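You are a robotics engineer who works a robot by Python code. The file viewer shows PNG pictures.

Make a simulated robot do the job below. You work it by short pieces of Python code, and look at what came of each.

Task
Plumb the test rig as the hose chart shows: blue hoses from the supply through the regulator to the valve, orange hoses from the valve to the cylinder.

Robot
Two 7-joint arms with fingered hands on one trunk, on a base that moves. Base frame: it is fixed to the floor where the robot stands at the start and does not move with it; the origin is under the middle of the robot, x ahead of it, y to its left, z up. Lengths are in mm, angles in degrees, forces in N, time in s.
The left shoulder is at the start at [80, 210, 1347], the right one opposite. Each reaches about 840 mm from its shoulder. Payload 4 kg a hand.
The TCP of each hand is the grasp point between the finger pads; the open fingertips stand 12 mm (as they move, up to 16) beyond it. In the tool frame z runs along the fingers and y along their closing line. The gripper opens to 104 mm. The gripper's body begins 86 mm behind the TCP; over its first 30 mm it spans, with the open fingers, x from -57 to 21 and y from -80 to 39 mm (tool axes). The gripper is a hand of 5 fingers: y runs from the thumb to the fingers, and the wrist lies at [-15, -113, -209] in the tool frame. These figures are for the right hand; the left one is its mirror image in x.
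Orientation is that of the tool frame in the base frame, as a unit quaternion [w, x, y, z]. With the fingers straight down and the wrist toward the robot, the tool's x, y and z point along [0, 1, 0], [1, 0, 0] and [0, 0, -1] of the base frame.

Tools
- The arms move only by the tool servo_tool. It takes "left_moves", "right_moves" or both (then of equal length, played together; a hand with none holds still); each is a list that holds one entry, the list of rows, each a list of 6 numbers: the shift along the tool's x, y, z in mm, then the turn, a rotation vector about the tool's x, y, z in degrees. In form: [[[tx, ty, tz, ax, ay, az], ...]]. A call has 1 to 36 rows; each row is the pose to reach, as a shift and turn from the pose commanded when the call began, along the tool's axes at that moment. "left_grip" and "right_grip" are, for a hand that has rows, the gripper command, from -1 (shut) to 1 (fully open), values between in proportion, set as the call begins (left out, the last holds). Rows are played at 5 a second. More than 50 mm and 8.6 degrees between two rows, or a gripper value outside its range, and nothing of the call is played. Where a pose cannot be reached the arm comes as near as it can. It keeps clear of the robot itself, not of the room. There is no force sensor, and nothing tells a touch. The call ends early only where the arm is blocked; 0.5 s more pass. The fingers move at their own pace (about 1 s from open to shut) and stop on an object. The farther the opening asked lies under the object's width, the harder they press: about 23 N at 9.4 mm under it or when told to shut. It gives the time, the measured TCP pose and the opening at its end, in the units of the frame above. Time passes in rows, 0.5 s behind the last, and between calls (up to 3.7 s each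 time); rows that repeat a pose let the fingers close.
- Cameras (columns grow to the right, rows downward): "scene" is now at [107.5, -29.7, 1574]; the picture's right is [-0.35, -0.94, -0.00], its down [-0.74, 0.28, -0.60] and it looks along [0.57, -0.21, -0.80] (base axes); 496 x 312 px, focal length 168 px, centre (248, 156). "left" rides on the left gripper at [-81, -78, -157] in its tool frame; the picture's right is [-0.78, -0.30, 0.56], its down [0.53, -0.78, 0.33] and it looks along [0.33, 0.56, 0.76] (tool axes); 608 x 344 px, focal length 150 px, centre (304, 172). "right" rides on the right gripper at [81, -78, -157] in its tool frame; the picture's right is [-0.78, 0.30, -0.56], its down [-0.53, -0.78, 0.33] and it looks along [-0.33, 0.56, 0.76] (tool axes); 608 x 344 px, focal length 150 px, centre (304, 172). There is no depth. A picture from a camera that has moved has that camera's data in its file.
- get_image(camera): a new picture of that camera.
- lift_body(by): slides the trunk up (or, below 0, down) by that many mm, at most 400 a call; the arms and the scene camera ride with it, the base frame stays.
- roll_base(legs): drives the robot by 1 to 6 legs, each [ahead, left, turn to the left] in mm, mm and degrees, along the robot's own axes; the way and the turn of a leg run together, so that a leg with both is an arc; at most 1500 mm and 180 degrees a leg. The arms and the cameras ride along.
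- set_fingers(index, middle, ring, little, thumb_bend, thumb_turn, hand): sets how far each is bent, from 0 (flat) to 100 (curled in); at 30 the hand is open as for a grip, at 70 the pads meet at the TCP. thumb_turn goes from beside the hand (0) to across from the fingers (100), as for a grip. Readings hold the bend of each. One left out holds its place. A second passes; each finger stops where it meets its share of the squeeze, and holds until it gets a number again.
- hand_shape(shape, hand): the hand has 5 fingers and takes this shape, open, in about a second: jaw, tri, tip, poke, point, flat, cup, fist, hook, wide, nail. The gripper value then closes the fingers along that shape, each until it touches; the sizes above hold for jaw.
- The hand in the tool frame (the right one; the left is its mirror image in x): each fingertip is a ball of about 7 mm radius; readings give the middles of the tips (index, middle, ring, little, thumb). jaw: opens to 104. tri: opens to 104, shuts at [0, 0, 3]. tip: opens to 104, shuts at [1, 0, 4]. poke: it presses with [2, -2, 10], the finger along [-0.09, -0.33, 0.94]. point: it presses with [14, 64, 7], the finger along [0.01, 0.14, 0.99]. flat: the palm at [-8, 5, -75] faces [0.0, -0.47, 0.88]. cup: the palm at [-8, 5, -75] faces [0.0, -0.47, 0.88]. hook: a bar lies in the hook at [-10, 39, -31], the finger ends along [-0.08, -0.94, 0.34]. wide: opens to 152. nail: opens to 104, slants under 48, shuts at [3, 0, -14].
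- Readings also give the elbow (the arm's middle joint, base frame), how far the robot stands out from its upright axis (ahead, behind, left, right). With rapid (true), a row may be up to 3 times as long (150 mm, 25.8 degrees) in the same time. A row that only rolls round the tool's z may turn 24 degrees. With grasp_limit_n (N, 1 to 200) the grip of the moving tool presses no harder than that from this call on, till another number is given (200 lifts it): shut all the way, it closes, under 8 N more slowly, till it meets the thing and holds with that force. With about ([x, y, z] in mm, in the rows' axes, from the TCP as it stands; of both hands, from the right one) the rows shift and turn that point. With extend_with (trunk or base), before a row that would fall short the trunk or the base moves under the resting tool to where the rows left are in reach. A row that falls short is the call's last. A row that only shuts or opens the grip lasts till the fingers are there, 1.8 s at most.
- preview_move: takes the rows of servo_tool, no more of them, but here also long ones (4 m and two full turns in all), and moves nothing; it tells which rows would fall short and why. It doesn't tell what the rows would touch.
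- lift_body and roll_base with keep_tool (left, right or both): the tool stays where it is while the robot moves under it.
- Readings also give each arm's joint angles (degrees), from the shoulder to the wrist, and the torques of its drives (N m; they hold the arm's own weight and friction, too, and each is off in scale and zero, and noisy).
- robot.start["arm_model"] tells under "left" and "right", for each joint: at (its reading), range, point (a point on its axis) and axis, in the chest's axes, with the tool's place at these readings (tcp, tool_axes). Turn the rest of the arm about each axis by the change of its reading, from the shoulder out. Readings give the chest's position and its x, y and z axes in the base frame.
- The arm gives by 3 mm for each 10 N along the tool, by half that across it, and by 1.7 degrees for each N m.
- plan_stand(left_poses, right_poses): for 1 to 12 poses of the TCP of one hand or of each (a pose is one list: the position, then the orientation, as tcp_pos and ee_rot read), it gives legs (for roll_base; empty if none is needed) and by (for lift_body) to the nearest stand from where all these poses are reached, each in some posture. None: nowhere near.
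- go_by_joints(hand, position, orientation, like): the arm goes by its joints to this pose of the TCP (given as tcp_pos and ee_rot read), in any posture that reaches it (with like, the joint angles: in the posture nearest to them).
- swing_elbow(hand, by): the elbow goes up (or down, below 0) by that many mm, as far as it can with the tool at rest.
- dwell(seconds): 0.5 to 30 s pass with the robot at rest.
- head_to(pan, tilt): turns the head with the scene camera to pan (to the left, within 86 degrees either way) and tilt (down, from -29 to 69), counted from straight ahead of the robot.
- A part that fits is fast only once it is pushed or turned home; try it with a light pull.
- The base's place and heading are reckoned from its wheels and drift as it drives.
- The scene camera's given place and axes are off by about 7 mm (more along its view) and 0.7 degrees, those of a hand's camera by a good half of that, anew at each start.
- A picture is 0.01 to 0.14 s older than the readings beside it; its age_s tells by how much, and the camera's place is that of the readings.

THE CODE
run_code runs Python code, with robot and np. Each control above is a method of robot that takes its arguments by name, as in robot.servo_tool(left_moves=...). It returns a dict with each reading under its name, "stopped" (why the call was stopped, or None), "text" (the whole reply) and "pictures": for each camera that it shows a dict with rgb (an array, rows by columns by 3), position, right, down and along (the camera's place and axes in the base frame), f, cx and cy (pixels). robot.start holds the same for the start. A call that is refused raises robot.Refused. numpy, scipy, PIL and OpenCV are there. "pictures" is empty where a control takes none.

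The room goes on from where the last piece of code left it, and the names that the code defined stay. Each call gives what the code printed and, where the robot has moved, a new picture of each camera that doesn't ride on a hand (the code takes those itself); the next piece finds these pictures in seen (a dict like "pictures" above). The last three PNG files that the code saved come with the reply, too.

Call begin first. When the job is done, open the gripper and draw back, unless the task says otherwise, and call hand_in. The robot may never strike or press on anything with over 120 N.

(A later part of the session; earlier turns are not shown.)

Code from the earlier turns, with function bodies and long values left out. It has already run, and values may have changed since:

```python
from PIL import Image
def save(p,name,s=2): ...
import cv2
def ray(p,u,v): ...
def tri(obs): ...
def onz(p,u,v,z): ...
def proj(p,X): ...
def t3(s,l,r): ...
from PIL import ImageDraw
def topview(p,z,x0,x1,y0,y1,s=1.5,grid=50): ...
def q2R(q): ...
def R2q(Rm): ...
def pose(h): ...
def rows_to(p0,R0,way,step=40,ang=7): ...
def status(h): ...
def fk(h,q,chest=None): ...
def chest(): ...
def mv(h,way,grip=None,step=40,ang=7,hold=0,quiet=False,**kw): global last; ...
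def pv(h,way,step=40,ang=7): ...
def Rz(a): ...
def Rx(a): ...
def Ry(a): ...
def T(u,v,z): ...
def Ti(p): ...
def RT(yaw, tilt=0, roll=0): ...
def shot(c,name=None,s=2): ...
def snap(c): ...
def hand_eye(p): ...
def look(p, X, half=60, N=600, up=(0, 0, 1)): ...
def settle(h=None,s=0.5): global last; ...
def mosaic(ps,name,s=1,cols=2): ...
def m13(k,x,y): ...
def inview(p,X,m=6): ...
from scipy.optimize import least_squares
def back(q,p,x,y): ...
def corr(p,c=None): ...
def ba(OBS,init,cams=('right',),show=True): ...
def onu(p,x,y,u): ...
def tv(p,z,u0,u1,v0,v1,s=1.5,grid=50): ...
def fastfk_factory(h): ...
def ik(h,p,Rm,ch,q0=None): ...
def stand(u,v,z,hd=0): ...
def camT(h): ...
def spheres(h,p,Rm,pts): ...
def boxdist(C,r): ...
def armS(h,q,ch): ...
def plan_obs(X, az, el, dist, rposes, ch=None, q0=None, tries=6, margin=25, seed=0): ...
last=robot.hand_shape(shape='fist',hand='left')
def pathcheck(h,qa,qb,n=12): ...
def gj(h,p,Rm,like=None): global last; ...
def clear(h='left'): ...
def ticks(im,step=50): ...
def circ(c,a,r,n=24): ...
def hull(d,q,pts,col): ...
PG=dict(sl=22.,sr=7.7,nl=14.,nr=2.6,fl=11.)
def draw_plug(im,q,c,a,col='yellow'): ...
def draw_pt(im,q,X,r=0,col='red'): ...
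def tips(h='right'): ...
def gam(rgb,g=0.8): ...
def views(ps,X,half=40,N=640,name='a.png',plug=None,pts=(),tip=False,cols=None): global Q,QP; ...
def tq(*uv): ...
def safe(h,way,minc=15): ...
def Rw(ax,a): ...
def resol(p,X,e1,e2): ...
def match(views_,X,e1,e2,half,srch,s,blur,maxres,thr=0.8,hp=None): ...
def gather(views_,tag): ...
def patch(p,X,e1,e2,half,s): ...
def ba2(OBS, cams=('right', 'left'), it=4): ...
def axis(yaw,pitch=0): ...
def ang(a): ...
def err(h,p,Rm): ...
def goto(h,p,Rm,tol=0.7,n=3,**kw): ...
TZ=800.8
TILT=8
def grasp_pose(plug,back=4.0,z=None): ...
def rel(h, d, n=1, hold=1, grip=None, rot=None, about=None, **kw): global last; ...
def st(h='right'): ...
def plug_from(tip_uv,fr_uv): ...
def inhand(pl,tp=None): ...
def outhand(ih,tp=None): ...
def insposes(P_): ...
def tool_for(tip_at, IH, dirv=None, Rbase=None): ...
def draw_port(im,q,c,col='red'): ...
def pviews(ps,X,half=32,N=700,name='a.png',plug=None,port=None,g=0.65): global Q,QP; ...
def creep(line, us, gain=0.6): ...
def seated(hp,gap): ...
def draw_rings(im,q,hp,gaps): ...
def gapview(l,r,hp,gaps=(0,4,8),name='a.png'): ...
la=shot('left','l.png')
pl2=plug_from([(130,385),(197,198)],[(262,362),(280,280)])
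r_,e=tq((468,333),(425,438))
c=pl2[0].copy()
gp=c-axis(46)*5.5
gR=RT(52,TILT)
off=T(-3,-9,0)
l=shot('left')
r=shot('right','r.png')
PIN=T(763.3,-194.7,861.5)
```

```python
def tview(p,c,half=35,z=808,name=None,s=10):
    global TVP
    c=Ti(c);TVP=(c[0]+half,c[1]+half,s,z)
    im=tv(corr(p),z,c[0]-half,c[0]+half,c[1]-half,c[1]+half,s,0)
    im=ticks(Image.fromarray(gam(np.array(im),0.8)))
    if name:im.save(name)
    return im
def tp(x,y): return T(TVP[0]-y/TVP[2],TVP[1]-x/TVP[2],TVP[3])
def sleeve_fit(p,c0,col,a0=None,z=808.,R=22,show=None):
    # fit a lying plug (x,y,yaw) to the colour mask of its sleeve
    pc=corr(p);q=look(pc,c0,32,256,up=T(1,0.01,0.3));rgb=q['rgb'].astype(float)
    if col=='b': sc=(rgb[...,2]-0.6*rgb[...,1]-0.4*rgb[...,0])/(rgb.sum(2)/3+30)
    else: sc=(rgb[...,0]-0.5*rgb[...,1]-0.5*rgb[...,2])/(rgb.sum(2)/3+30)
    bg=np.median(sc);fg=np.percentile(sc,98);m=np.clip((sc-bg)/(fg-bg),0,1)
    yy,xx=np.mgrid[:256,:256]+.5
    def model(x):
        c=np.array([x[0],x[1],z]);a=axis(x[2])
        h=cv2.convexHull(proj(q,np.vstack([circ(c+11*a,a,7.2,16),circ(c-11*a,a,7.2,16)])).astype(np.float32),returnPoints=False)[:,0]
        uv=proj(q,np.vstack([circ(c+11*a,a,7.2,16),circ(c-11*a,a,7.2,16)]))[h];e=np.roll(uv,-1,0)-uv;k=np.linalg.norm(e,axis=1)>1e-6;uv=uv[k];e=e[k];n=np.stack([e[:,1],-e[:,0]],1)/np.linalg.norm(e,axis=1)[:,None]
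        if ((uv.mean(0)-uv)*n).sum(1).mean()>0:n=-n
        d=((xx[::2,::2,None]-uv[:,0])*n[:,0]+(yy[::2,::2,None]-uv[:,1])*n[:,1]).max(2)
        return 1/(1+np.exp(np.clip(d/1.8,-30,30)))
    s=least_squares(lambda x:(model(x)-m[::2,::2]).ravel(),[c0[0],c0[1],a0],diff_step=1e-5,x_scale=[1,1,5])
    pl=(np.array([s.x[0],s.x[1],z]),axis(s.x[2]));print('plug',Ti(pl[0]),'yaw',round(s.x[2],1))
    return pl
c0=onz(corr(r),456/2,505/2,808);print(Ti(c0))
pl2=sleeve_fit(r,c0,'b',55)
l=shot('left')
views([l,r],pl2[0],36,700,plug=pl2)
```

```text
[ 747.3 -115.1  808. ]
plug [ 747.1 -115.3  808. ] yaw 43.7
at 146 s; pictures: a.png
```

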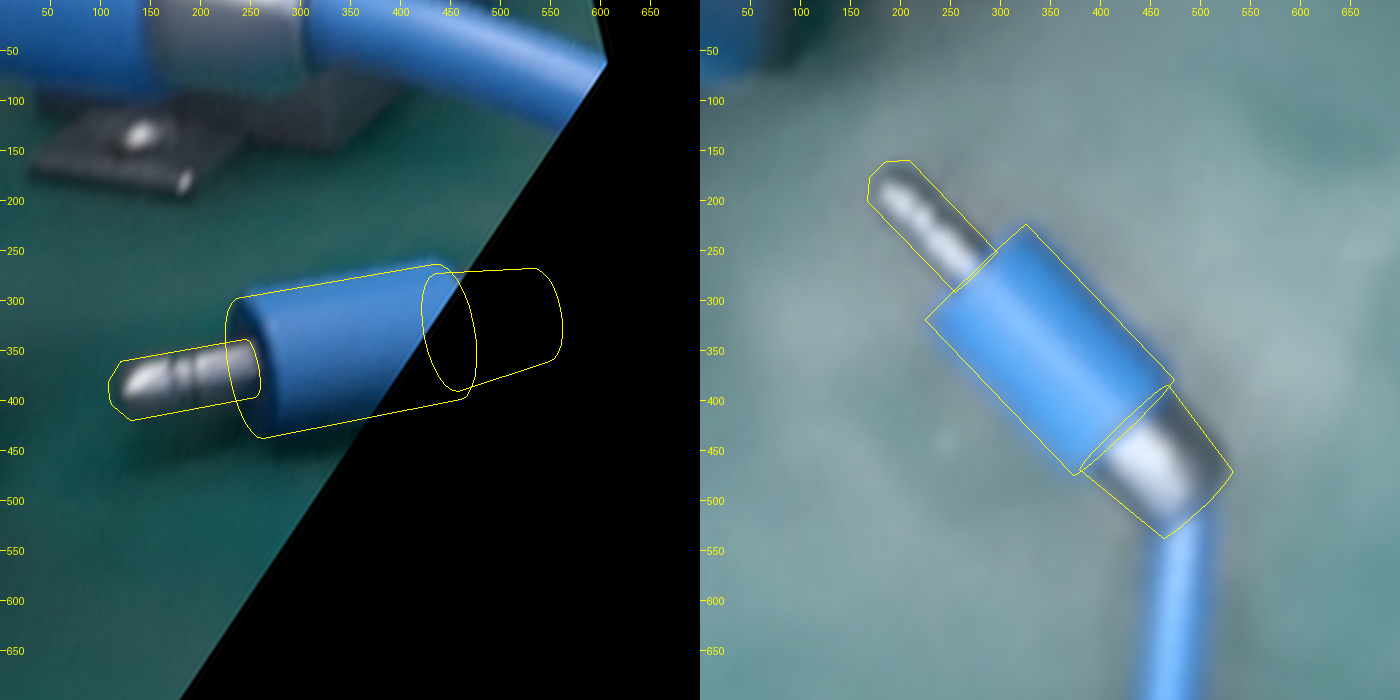

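```python
TILT=5
def pick(pl,back=4.0,zt=810.2,yaw=None,hover=True,grip=-0.55):
    c,a=pl;yaw=ang(a)[0] if yaw is None else yaw
    gp=c-a*back;gp[2]=zt;gR=RT(yaw,TILT)
    if hover: mv('right',[(gp+[0,0,50],gR)],grip=grip,quiet=True)
    mv('right',[(gp+[0,0,18],gR)],step=15,quiet=True,grip=grip)
    goto('right',gp+[0,0,6],gR,tol=0.8,n=3,step=5)
    for i in range(3):
        e,_=err('right',gp,gR);rel('right',(-0.5*e[0],-0.5*e[1],-2.2 if i<2 else -np.clip(e[2]+0.3,0,3)),hold=0);print('  ',err('right',gp,gR)[0],np.array(last['right_joint torques']))
    return gp,gR
rel('right',(0,0,0),hold=2,grip=-0.55)
gp,gR=pick(pl2);st()
l=shot('left');r=shot('right')
views([l,r],gp,36,700,plug=pl2,tip=True,name='b.png')
rel('right',(0,0,0),hold=3,grip=-1);settle();st()
l=shot('left');r=shot('right')
views([l,r],gp,36,700,plug=pl2)
```

```text
right at [ 744.5 -116.8  815.2] err [ 0.2  1.2 -1. ] [ 0.2  0.2 -0.2] it 3 open 24.0
   [-0.4  1.2  4. ] [ 0.5  8.9 -0.2  5.8 -0.6  0.6  0. ]
   [ 0.5 -0.   1.4] [ 0.3  9.  -0.3  5.1 -0.5  0.6  0.1]
   [ 1.7 -0.6  1.4] [-0.4  7.4 -0.1  4.1 -0.1  0.1  0. ]
right t 155.5 [ 745.9 -118.7  811.6] x-axis (43.6, 5.0) open 23.9 tips [[8.8, 19.0, 3.6], [-8.7, 18.0, 2.5], [0.3, -19.7, 3.3]] tq [-0.44, 7.37, -0.13, 4.09, -0.11, 0.1, 0.02]
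right t 157.7 [ 745.9 -119.8  812.1] x-axis (43.6, 5.0) open 9.7 tips [[9.5, 10.6, 4.2], [-7.8, 12.2, 3.1], [0.2, -11.9, 2.8]] tq [-0.37, 7.52, -0.24, 4.3, -0.15, 0.25, -0.03]
at 158 s; pictures: scene, b.png, a.png
```

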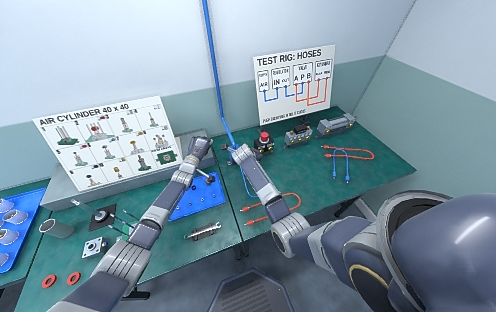

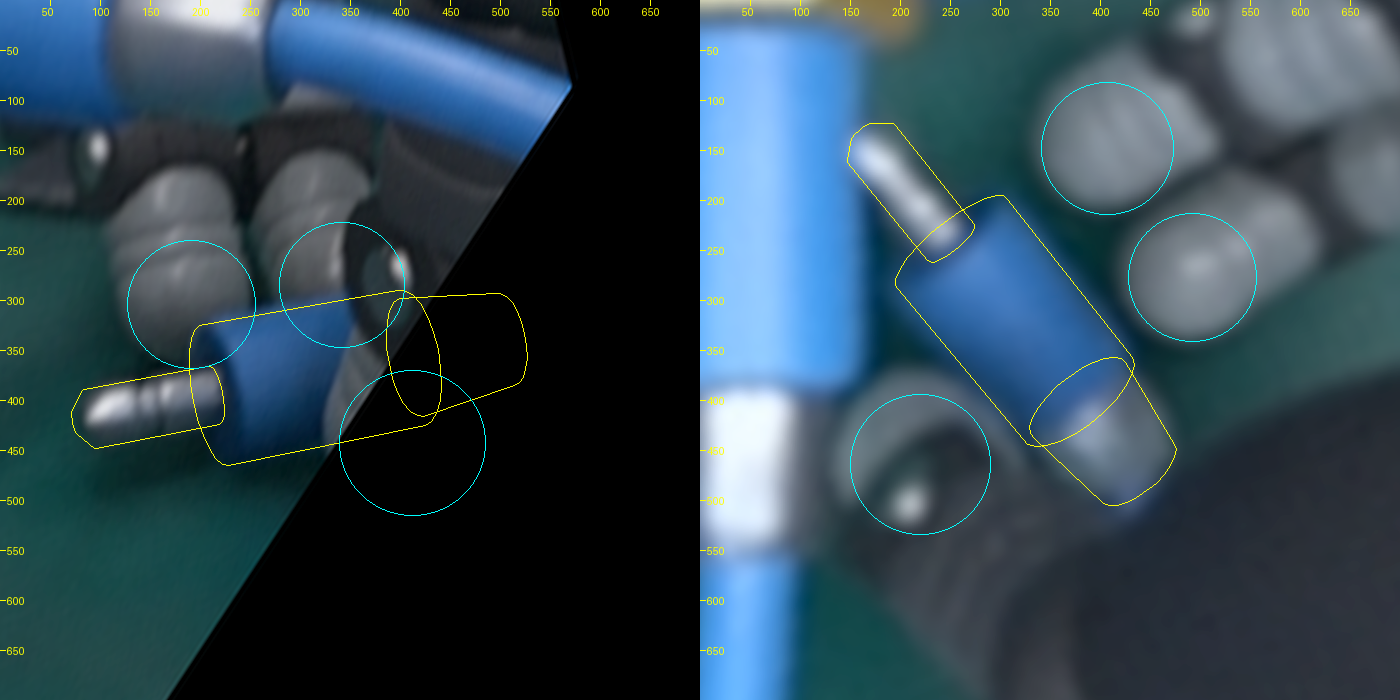

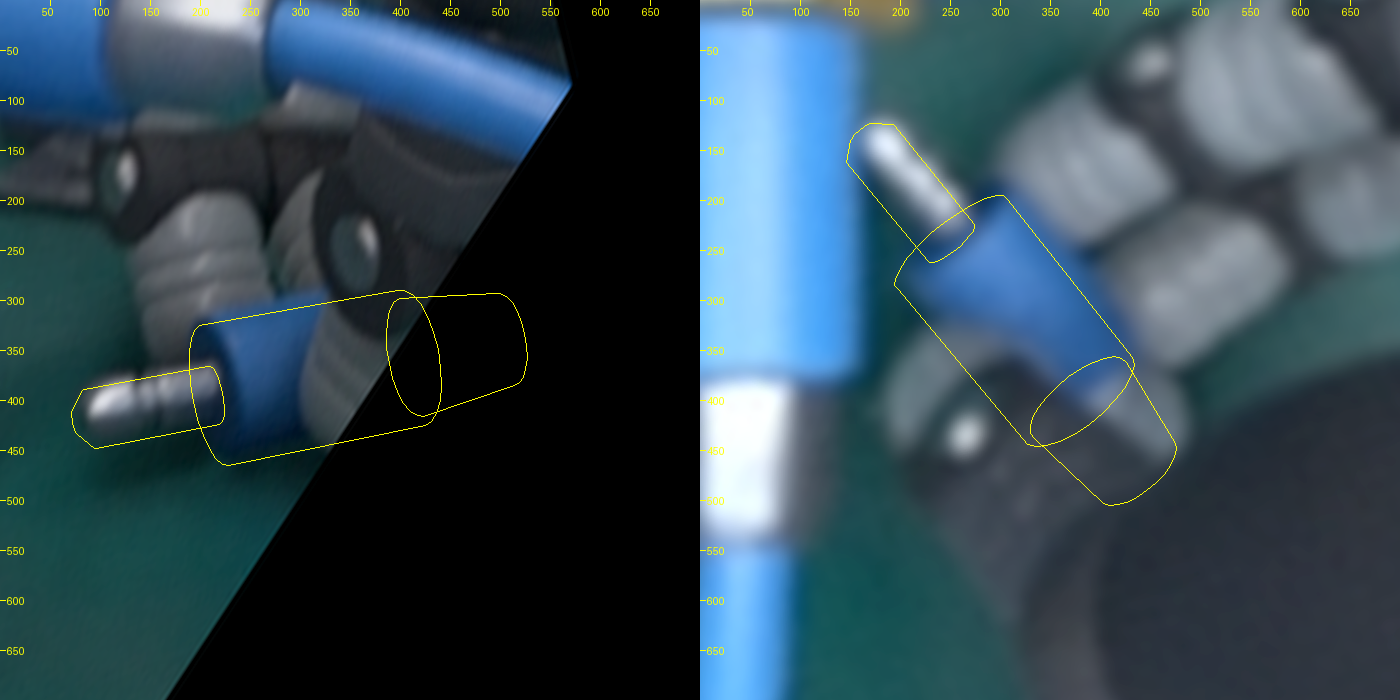

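```python
def carry(way,step=12,ang_=4):
    for w in way:
        mv('right',[w],step=step,ang=ang_,quiet=True);st()
        if last['right_opening']<6 or last['stopped']:print('GRIP?');return False
    return True
rel('right',(-3,-3,10),n=3);st()
ok=carry([(T(732,-140,830),RT(40,TILT)),(T(715,-170,850),RT(20,TILT)),(T(700,-194,865),RT(0,TILT))])
r=shot('right','r.png')
```

```text
right t 158.6 [ 742.6 -120.5  817.9] x-axis (43.5, 4.8) open 9.3 tips [[9.5, 10.6, 4.2], [-7.8, 12.2, 3.1], [0.2, -11.9, 2.8]] tq [-0.43, 9.74, -0.17, 6.17, -0.53, 0.48, -0.02]
right t 159.6 [ 732.2 -139.6  830.5] x-axis (40.2, 5.0) open 9.3 tips [[9.5, 10.6, 4.2], [-7.8, 12.2, 3.1], [0.2, -11.9, 2.8]] tq [0.22, 8.88, -0.09, 5.78, -0.57, 0.53, 0.0]
right t 161.3 [ 715.9 -171.1  849.3] x-axis (19.8, 4.8) open 9.3 tips [[9.5, 10.6, 4.2], [-7.8, 12.2, 3.1], [0.2, -11.9, 2.8]] tq [0.33, 9.32, -0.33, 5.89, -0.76, 0.24, 0.0]
right t 162.7 [ 697.6 -195.   866.5] x-axis (0.0, 5.2) open 9.3 tips [[9.5, 10.6, 4.2], [-7.8, 12.2, 3.1], [0.2, -11.9, 2.8]] tq [0.47, 9.86, -0.38, 5.1, -0.85, 0.11, 0.01]
at 163 s; pictures: scene, r.png
```

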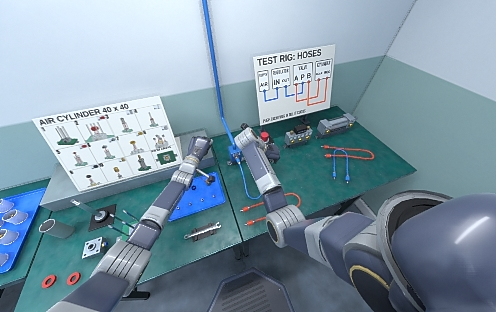

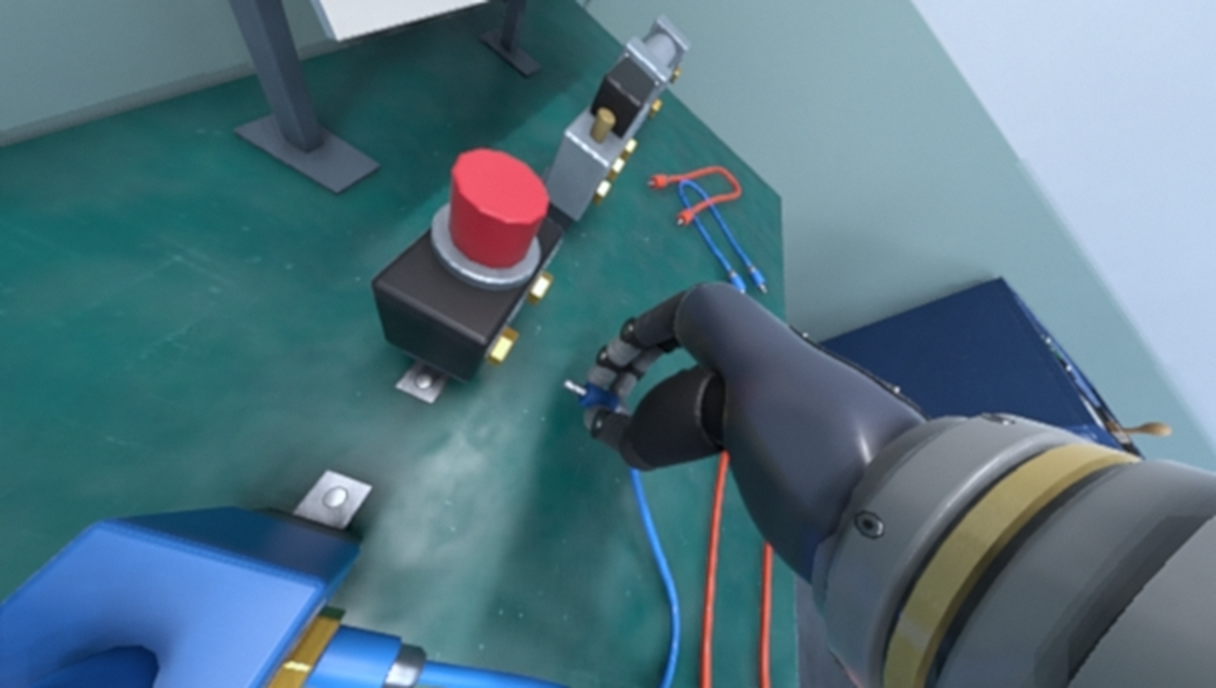

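```python
o2=plan_obs(PIN-T(20,0,0),55,22,215,insposes(PIN),q0=np.array([-23.3,33.7,-10.3,43.4,40.9,14.3,-46.7]),tries=1,margin=22)
way=[(pose('left')[0]+T(-40,0,25),pose('left')[1]),(o2[0]+T(0,25,15),o2[1]),(o2[0],o2[1])]
if safe('left',way,12):
    mv('left',way,step=20,ang=5);clear()
mv('right',[(T(713,-194.7,865.3),RT(0,TILT))],step=10,hold=1);settle();st()
l=shot('left','l.png');r=shot('right')
pviews([l,r],PIN-T(22,0,0),36,port=PIN)
```

```text
cost 2.13 q [-23.3  33.7 -10.3  43.5  40.9  14.3 -46.7] tcp [830.   -7.9 914.8] cam [636.5 -17.7 934.3] D 219 uv [522.8  80.1] clear 20.0 52.0 65.0 ztool [ 77.2 -19.1 -60.7]
safe? [20.1 67.5  0. ] rows 5 q [-29.1  33.5   2.7  43.4  21.1  12.6 -34.7]
left t 164.9 tcp [822.7 106.7 914.6] open 96.2 J [-29.9  33.2   3.9  44.3  21.1  12.1 -35.6] elb [318.0, 271.7, 1004.4] stop None
[(19, 65)]
right t 165.7 tcp [733.9 -92.7 864.5] open 9.3 J [ -9.3  37.2   7.6  60.1 -41.8 -92.5  90.2] elb [390.7, -31.5, 1019.0] stop None
right t 166.2 [ 713.7 -193.9  864.6] x-axis (0.0, 5.2) open 9.3 tips [[9.5, 10.6, 4.2], [-7.8, 12.2, 3.1], [0.8, -12.4, 2.3]] tq [0.05, 9.81, -0.59, 5.36, -0.8, 0.14, 0.03]
at 166 s; pictures: scene, l.png, a.png
```

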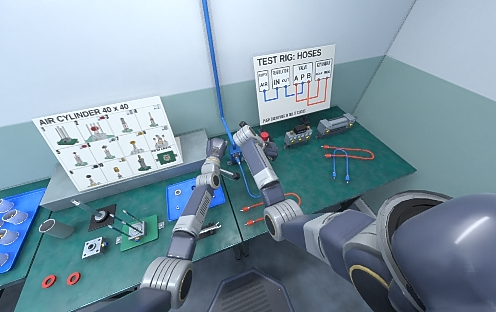

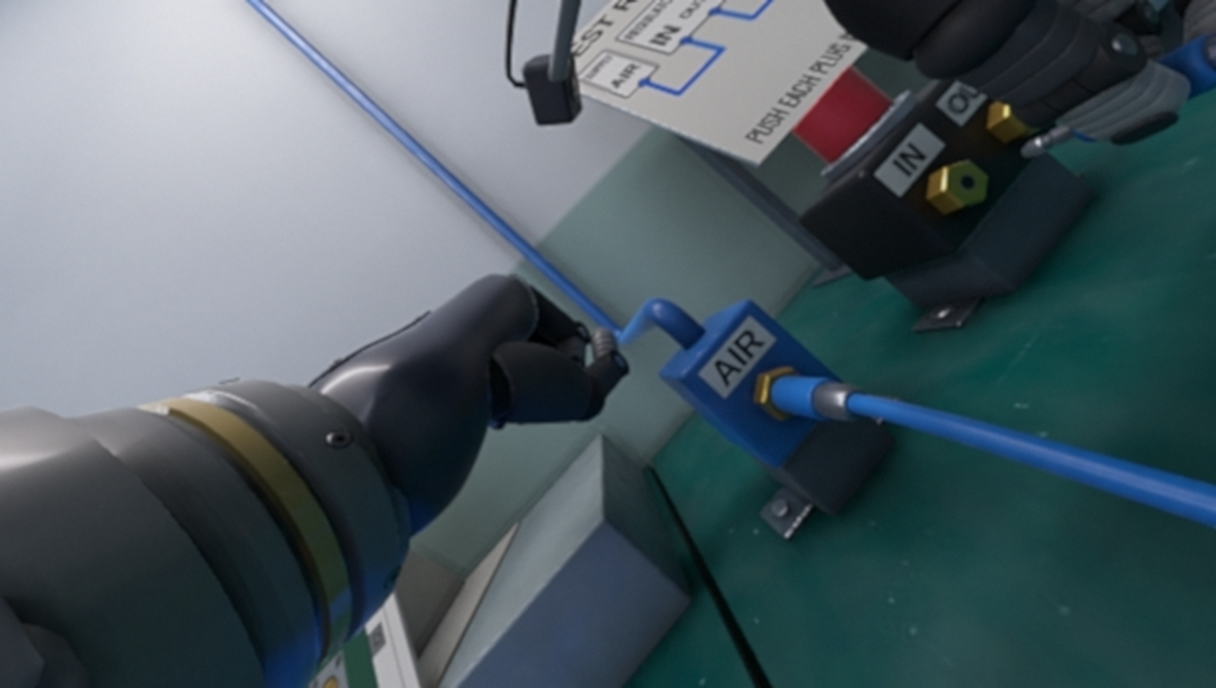

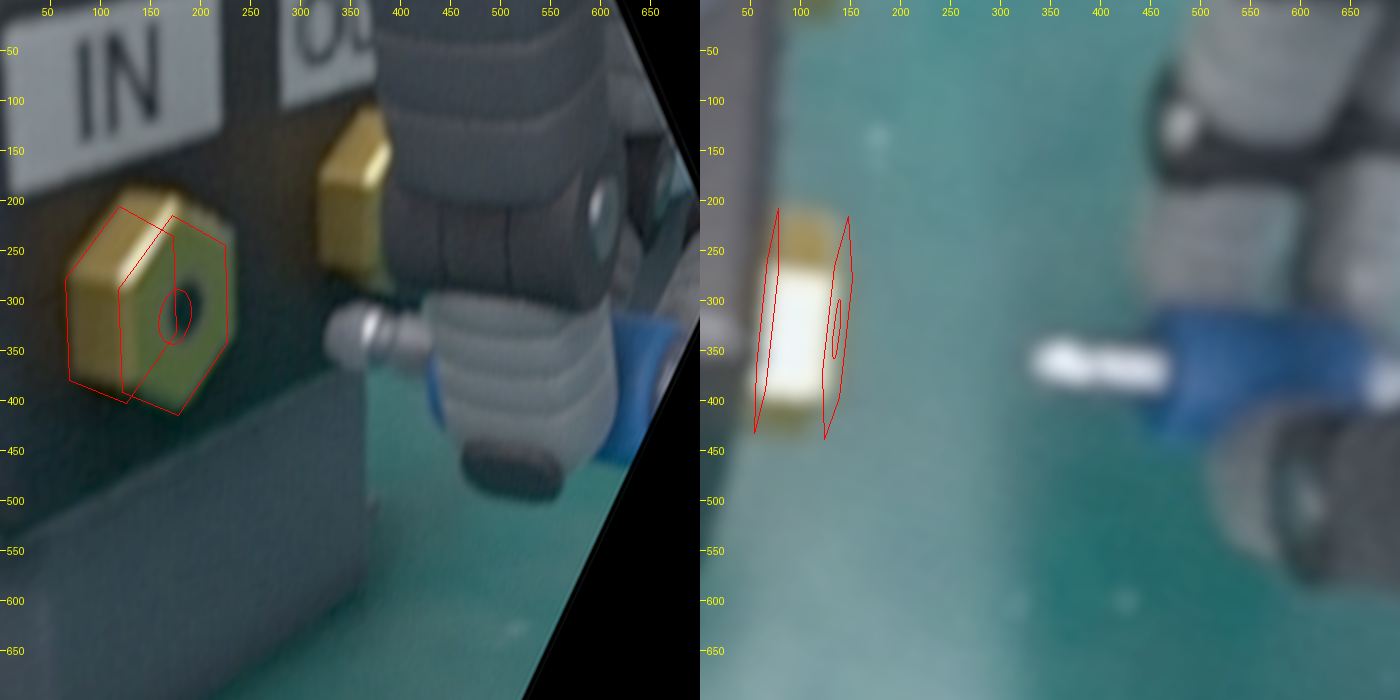

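```python
def plug_tr(tip_uv,rear_uv):
    t,e1=tq(*tip_uv);f,e2=tq(*rear_uv);a=(t-f)/np.linalg.norm(t-f)
    print('tip',Ti(t),e1,'rear',Ti(f),e2,'len',round(np.linalg.norm(t-f),1),'ang',ang(a))
    return t-(11+PG['nl'])*a,a
hp,e=tq((184,308),(131,325));print('hole',Ti(hp),e)
pl=plug_tr([(330,334),(329,360)],[(675,392),(680,390)])
IH=inhand(pl);print(IH[0],IH[1]*100)
pviews([l,r],PIN-T(22,0,0),36,port=hp,plug=pl)
```

```text
hole [ 763.4 -195.4  862. ] [0.7, 0.7]
tip [ 743.4 -193.1  863. ] [0.6, 0.6] rear [ 705.5 -193.3  863.6] [0.5, 0.5] len 37.9 ang (0.2, -0.9)
[ 4.1 -0.7  1.5] [99.4 -0.3 10.6]
at 166 s; pictures: a.png
```

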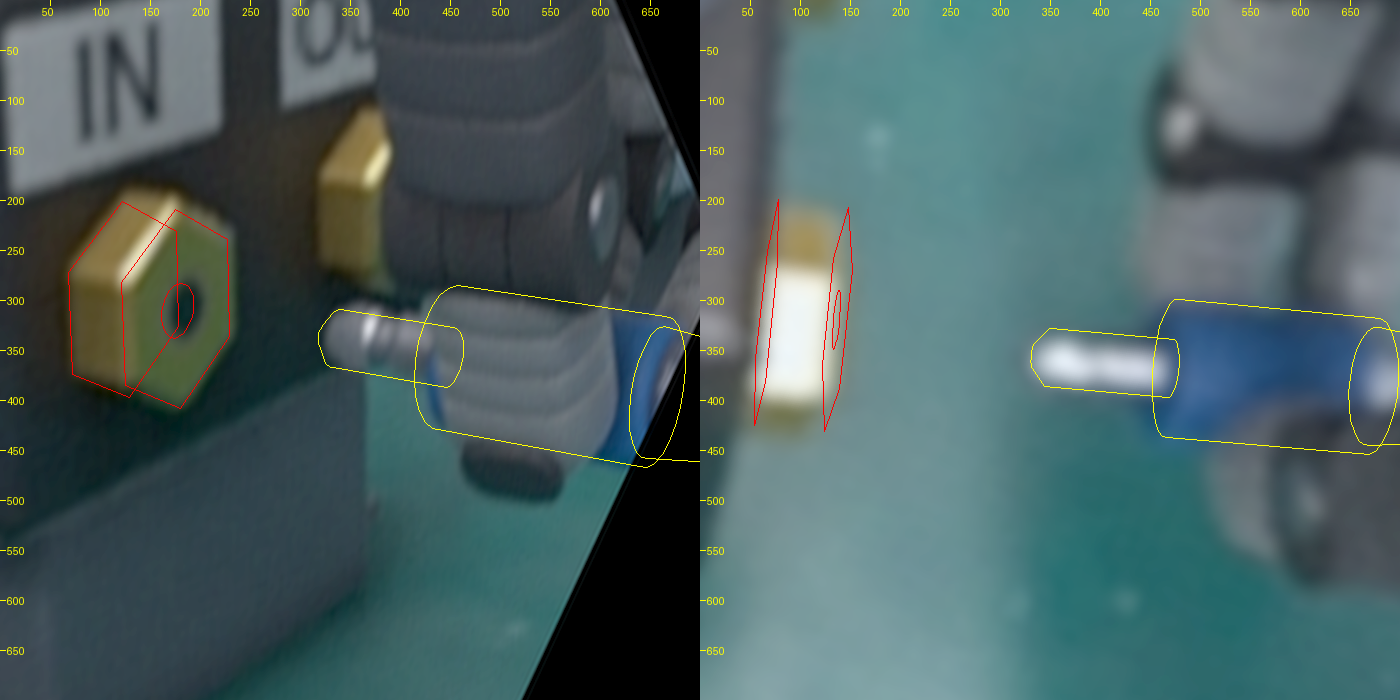

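```python
def line_from(hp,tipw):
    d=Ti(hp-tipw);p=Ti(pose('right')[0]);print('offset',d,'tcp',p,'touch u',round(p[0]+d[0],1));return (p[1]+d[1],p[2]+d[2]),p[0]+d[0]
def tip_of(pl): return pl[0]+pl[1]*(11+PG['nl'])
LINE,U0=line_from(hp,tip_of(pl))
rel('right',(0,0,0),hold=0,rot=(0,-1.0,0))
creep(LINE,[6,5,3,2],gain=0.7);settle();st()
l=shot('left');r=shot('right')
pviews([l,r],hp-T(10,0,0),24)
```

```text
offset [20.  -2.3 -1. ] tcp [ 713.7 -193.9  864.6] touch u 733.7
  [ 720.7 -196.6  864.4] (0.0, 5.8) 9.3 [ 0.2 10.1 -0.5  5.8 -0.8  0.1  0. ]
  [ 725.9 -196.5  863.4] (0.0, 5.7) 9.3 [ 0.2 10.4 -0.5  5.6 -0.8  0.1 -0. ]
  [ 728.6 -195.4  866.1] (0.0, 5.7) 9.3 [-0.1 10.3 -0.6  5.5 -0.8  0.2  0.1]
  [ 729.9 -196.1  861.1] (0.0, 5.7) 9.3 [ 0.4 10.9 -0.6  5.5 -0.8  0.2  0. ]
right t 169.5 [ 729.9 -196.1  861.3] x-axis (0.0, 5.8) open 9.3 tips [[6.2, 11.4, 4.3], [-8.1, 11.7, 2.4], [0.8, -12.4, 2.3]] tq [-0.13, 10.27, -0.51, 5.42, -0.83, 0.16, 0.02]
at 170 s; pictures: scene, a.png
```

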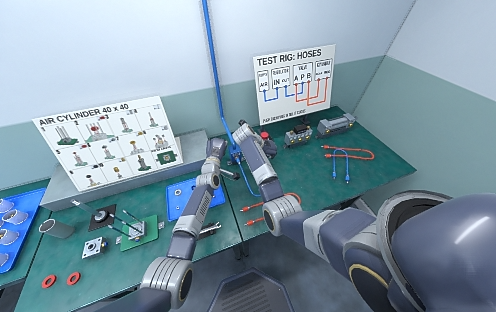

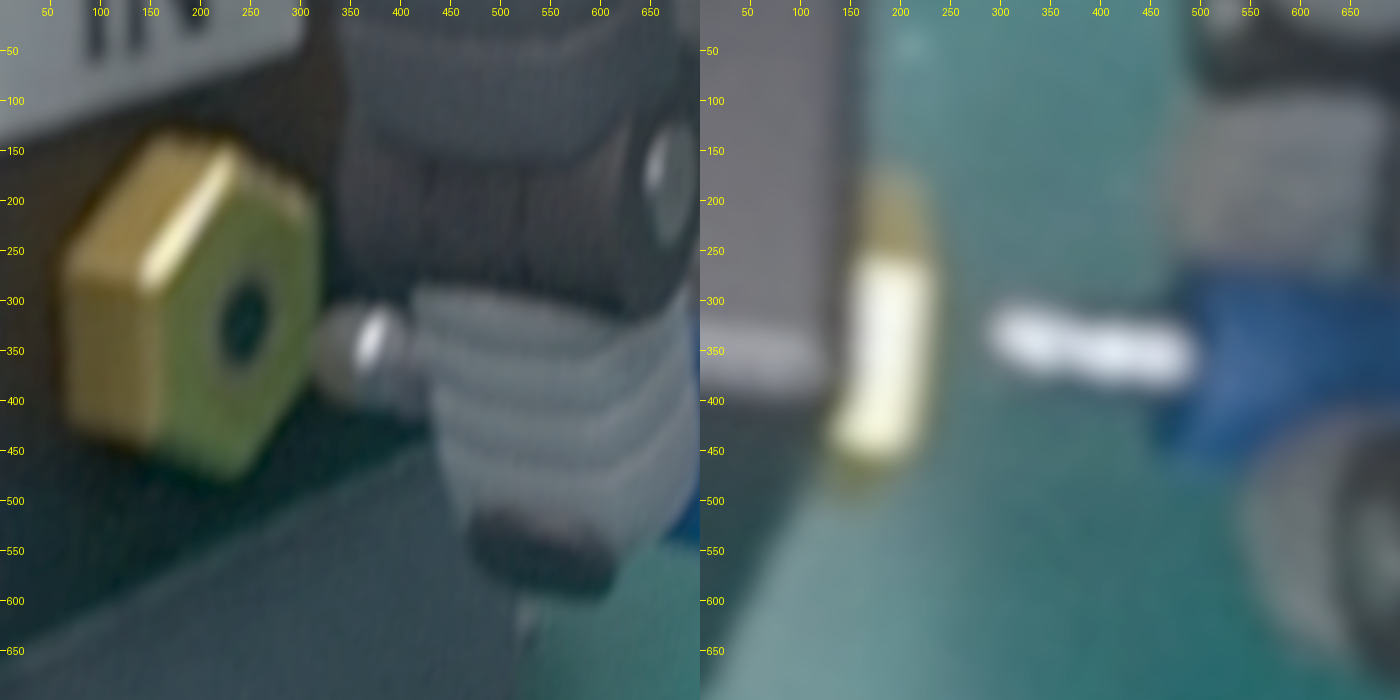

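```python
def offs(hole_uv,tip_uv):
    h,e1=tq(*hole_uv);t,e2=tq(*tip_uv);d=Ti(h-t);print('hole',Ti(h),e1,'tip',Ti(t),e2,'offset',d);return h,d
def push(us):
    for du in us:
        d=du if isinstance(du,(tuple,list,np.ndarray)) else (du,0,0)
        rel('right',d,hold=0)
        p=Ti(pose('right')[0]);print(' ',p,last['right_opening'],np.array(last['right_joint torques']))
        if last['stopped']:break
hp,d=offs([(245,322),(212,333)],[(314,352),(288,332)])
push([(2,d[1],d[2])]);settle()
l=shot('left');r=shot('right')
pviews([l,r],hp-T(10,0,0),24)
```

```text
hole [ 762.9 -195.8  862.1] [0.3, 0.3] tip [ 757.5 -196.9  860.7] [0.0, 0.0] offset [5.4 1.1 1.4]
  [ 731.2 -194.9  864.8] 9.3 [ 0.4 10.9 -0.4  5.6 -0.8  0.1  0. ]
at 171 s; pictures: scene, a.png
```

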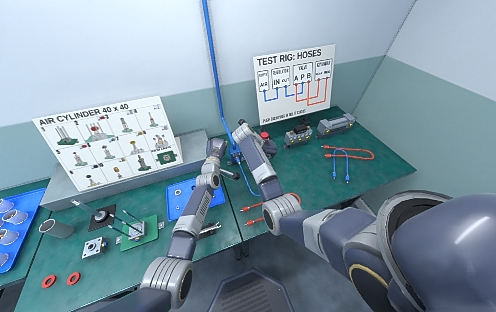

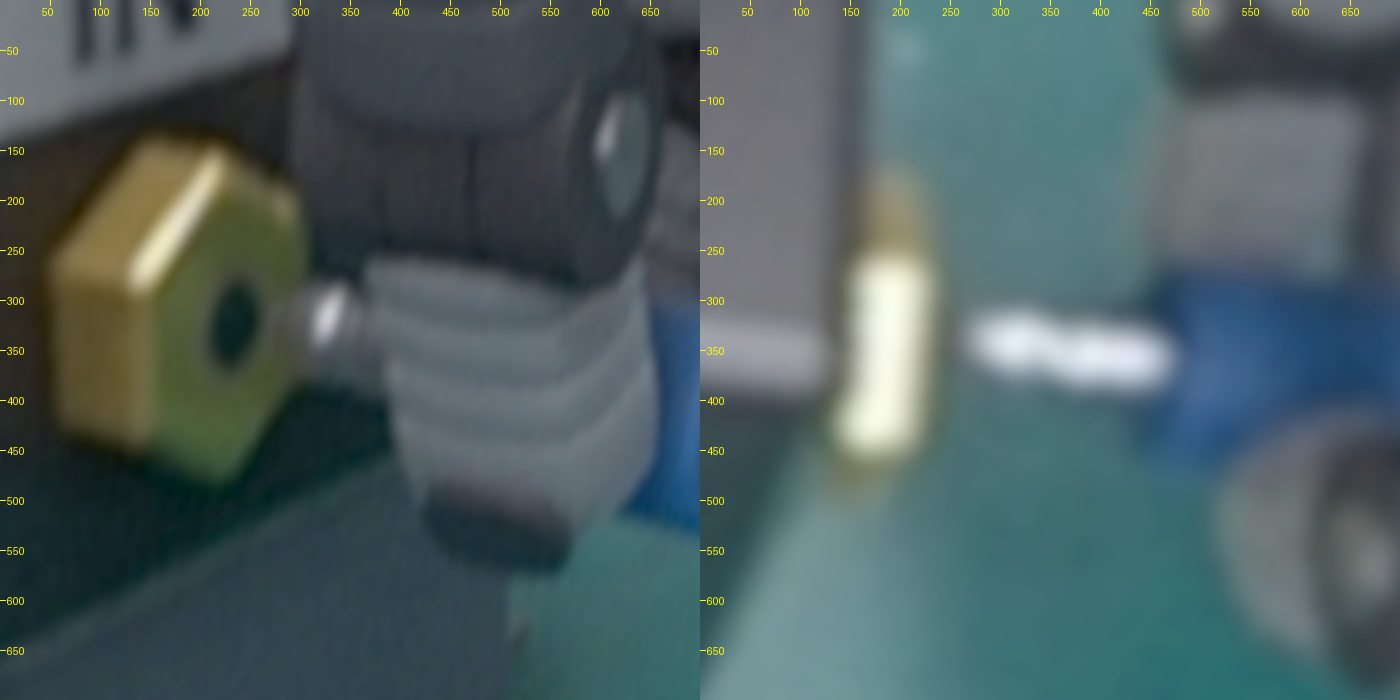

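```python
push([3,3,3,3,3]);settle()
l=shot('left');r=shot('right')
gapview(l,r,hp)
```

```text
[ 733.4 -194.3  863.5] 8.9 [ 0.4 10.9 -0.7  5.4 -0.8  0.1  0. ]
  [ 738.5 -194.8  864.3] 8.9 [ 0.2 10.9 -0.7  5.4 -0.8  0.3  0.1]
  [ 739.9 -195.5  865.4] 8.9 [-0.6 12.2 -0.8  5.6 -0.8  0.7  0.1]
  [ 741.2 -195.1  864.1] 8.9 [-1.  12.7 -1.1  5.8 -0.6  1.3  0.2]
  [ 744.1 -196.1  863.2] 8.9 [-1.4 13.3 -1.1  6.3 -0.7  1.6  0.2]
at 174 s; pictures: scene, a.png
```

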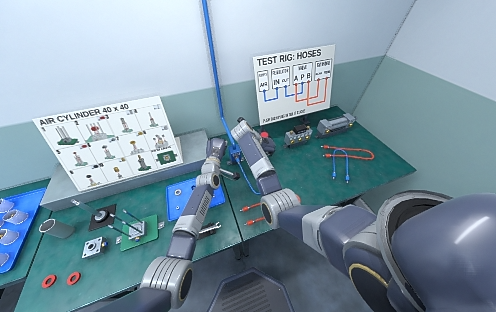

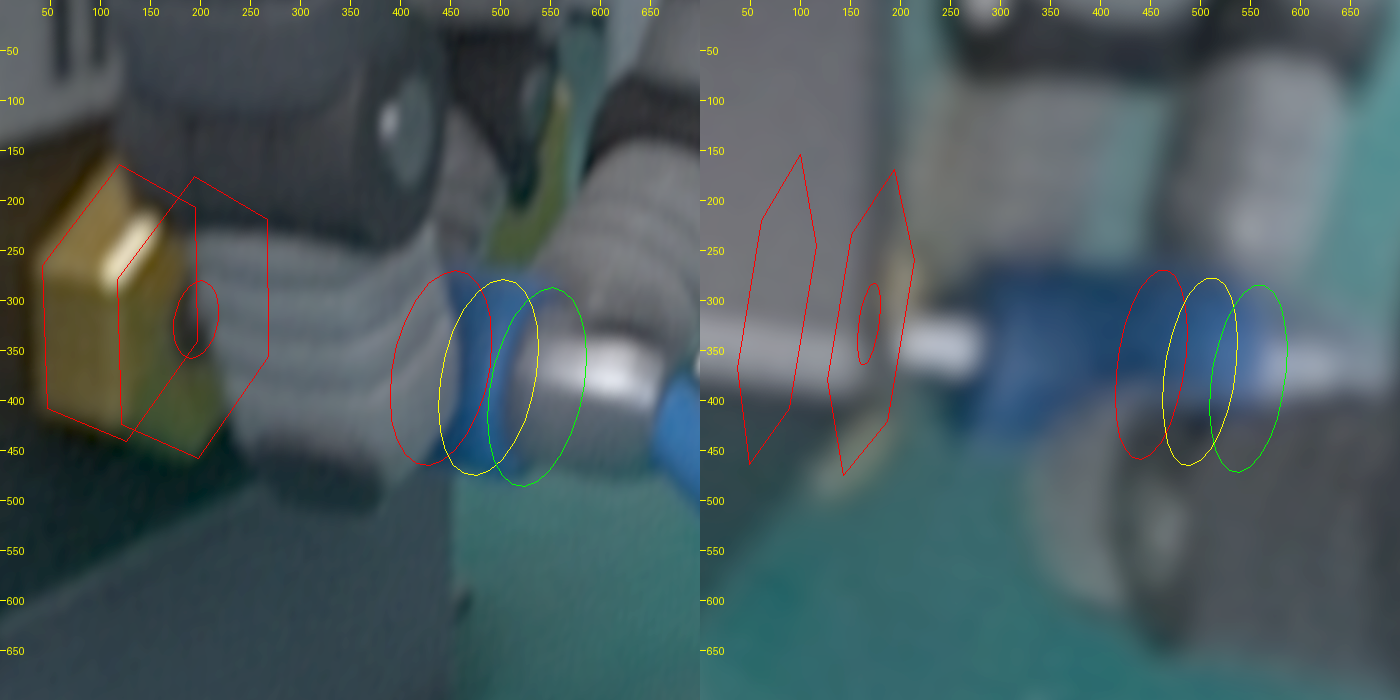

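```python
push([2.5,2.5,2,2,2]);settle()
l=shot('left');r=shot('right')
gapview(l,r,hp)
```

```text
[ 744.3 -196.   863. ] 9.5 [-0.9 13.8 -1.2  6.3 -0.6  2.2  0.3]
  [ 746.4 -196.1  863.3] 9.5 [-2.4 14.9 -1.4  6.7 -0.4  3.   0.4]
  [ 748.2 -194.2  864.8] 9.4 [-2.5 15.2 -1.6  6.8 -0.3  3.4  0.5]
  [ 749.5 -194.5  864.5] 9.6 [-2.7 14.8 -1.4  7.  -0.4  3.   0.5]
  [ 751.3 -195.   865.8] 9.6 [-1.6 15.5 -1.3  6.8 -0.6  3.7  0.6]
at 177 s; pictures: scene, a.png
```

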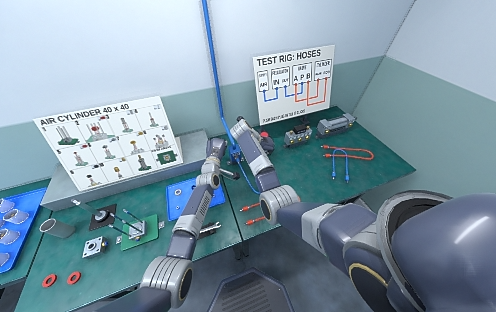

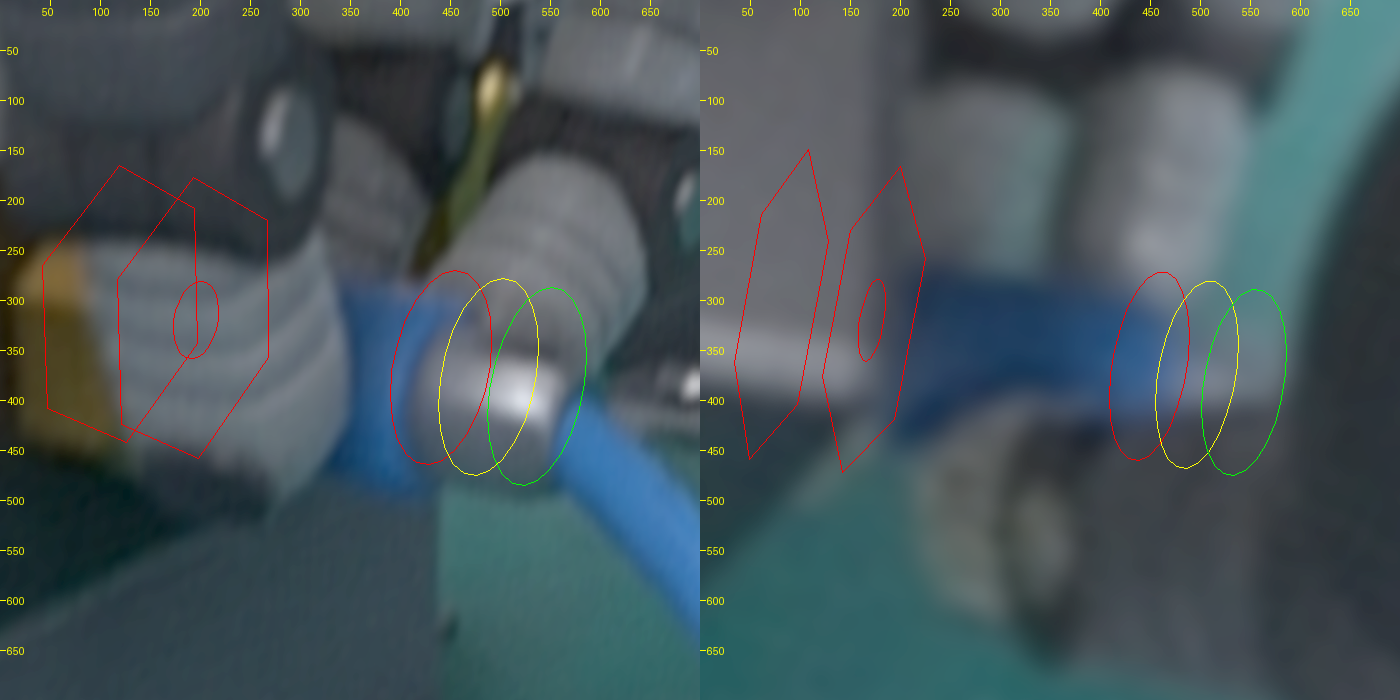

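```python
def finish(hp,back=(-4,-4,-3,-3,-2),fwd=5,up=(-8,0,45),g=-0.55):
    push(list(back));l=shot('left');r=shot('right');gapview(l,r,hp,name='b.png')
    push([fwd]);rel('right',(0,0,0),hold=2,grip=g);rel('right',up,n=4);settle();st()
    l=shot('left');r=shot('right');gapview(l,r,hp);return l,r
push([1.5])
l,r=finish(hp)
```

```text
[ 751.8 -194.8  865.7] 9.7 [-2.2 15.9 -1.5  6.8 -0.4  4.1  0.6]
  [ 751.7 -195.   865.8] 9.6 [-2.2 13.8 -1.1  6.7 -0.4  2.8  0.3]
  [ 750.8 -194.7  866. ] 9.5 [-1.8 11.4 -0.9  5.7 -0.4  0.9  0. ]
  [ 748.9 -194.5  864.9] 9.5 [-0.9 10.3 -0.6  5.6 -0.6 -0.2 -0.1]
  [ 749.2 -194.   865.5] 9.5 [-0.3  8.6 -0.3  4.8 -0.6 -1.4 -0.3]
  [ 747.4 -193.7  865. ] 9.1 [ 0.4  7.7  0.   4.5 -0.7 -2.  -0.4]
  [ 747.9 -194.   865.2] 9.1 [ 0.3 10.6 -0.5  4.9 -0.8 -0.6 -0.1]
right t 184.1 [ 741.4 -194.6  909.6] x-axis (-0.1, 5.9) open 24.5 tips [[9.2, 18.7, 3.2], [-9.3, 19.7, 4.7], [0.0, -20.1, 3.3]] tq [-0.03, 10.89, -0.48, 5.26, -0.79, 0.21, 0.03]
at 184 s; pictures: scene, b.png, a.png
```

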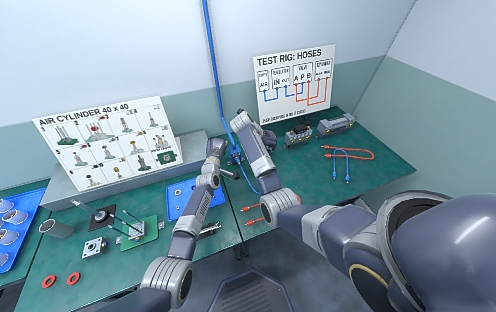

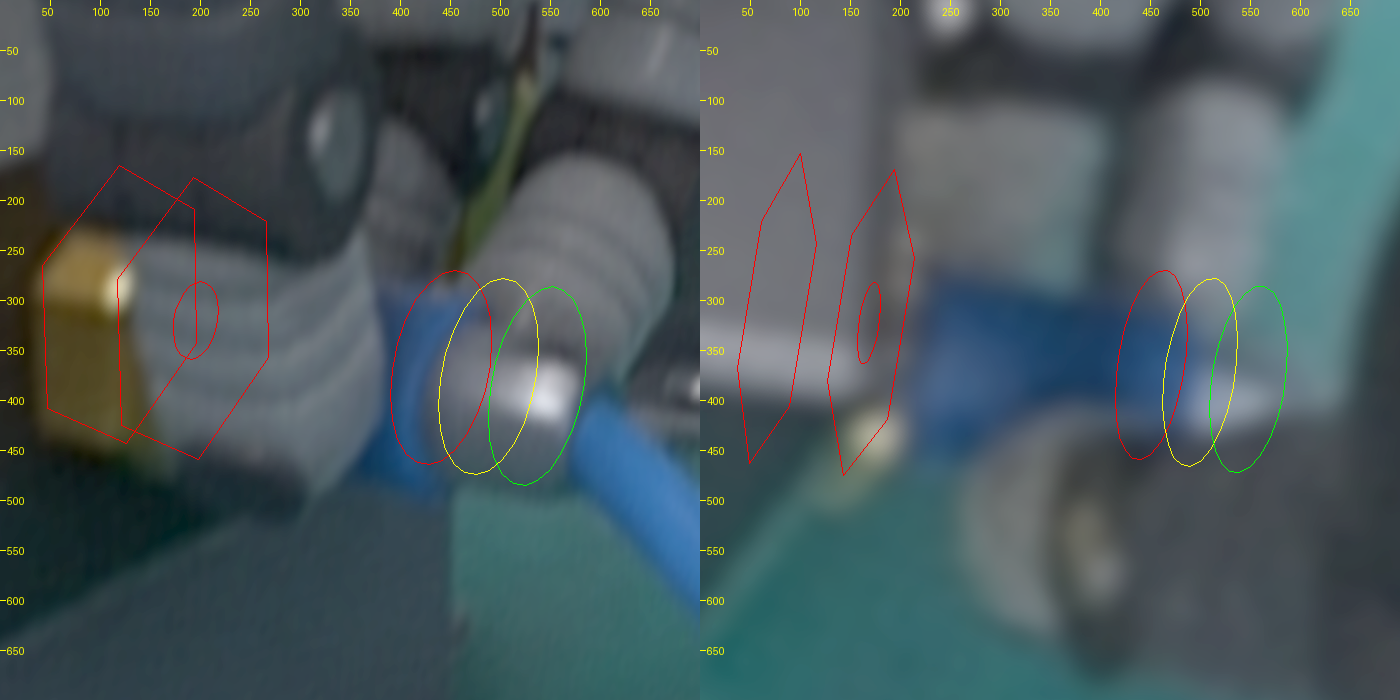

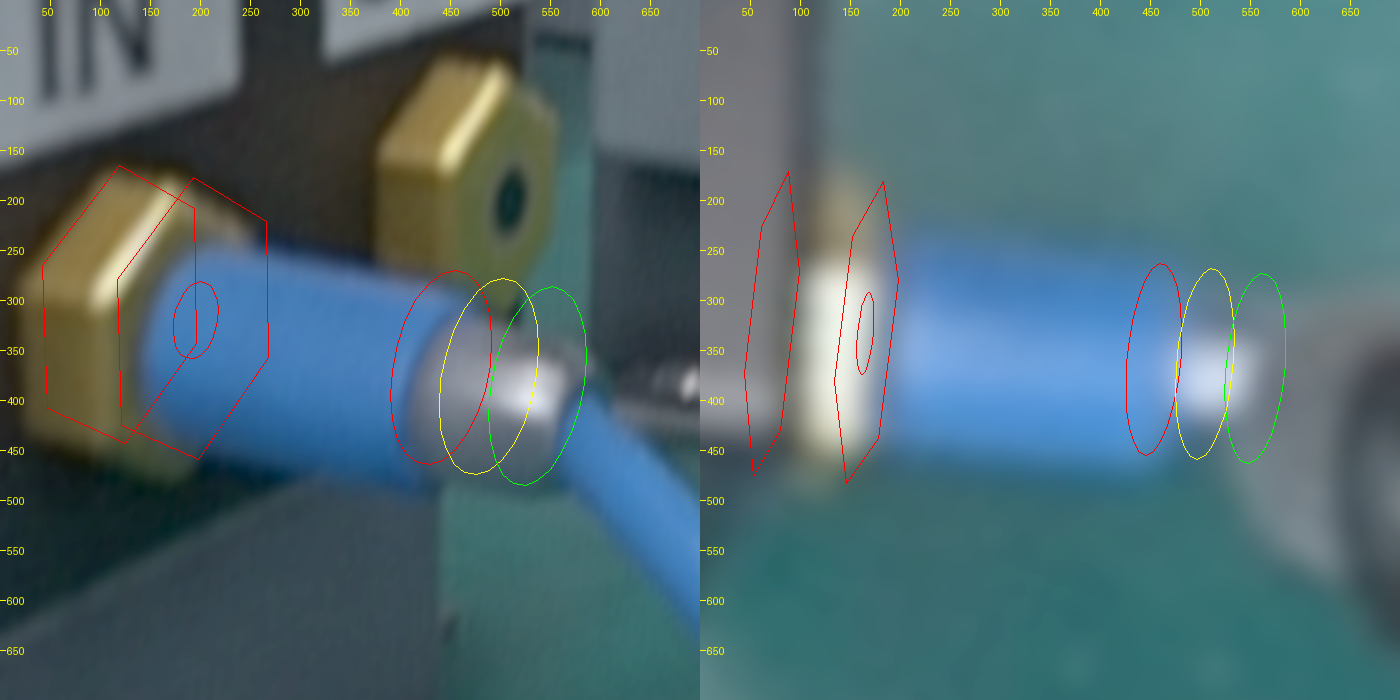

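```python
def seatview(p,hp,shift=(0,0),half=20,N=700):
    pc=corr(p);q=look(pc,hp-T(10,0,0),half,N,up=(0,0,1) if (hp-pc['position'])[2]/np.linalg.norm(hp-pc['position'])>-0.75 else T(0,-1,0))
    im=Image.fromarray(gam(q['rgb'],0.65));q=dict(q);q['cx']+=shift[0];q['cy']+=shift[1]
    draw_port(im,q,hp);d=ImageDraw.Draw(im)
    for g in (0,22): d.line([tuple(x) for x in proj(q,circ(hp-axis(0)*g,axis(0),7.2))],fill='yellow')
    return ticks(im)
HAIR=T(762.8,-65.4,861.7);HIN=hp.copy()
mosaic([seatview(la,HAIR,(-16,12)),seatview(l,HIN,(-24,15))],'a.png')
```

```text
at 184 s; pictures: a.png
```

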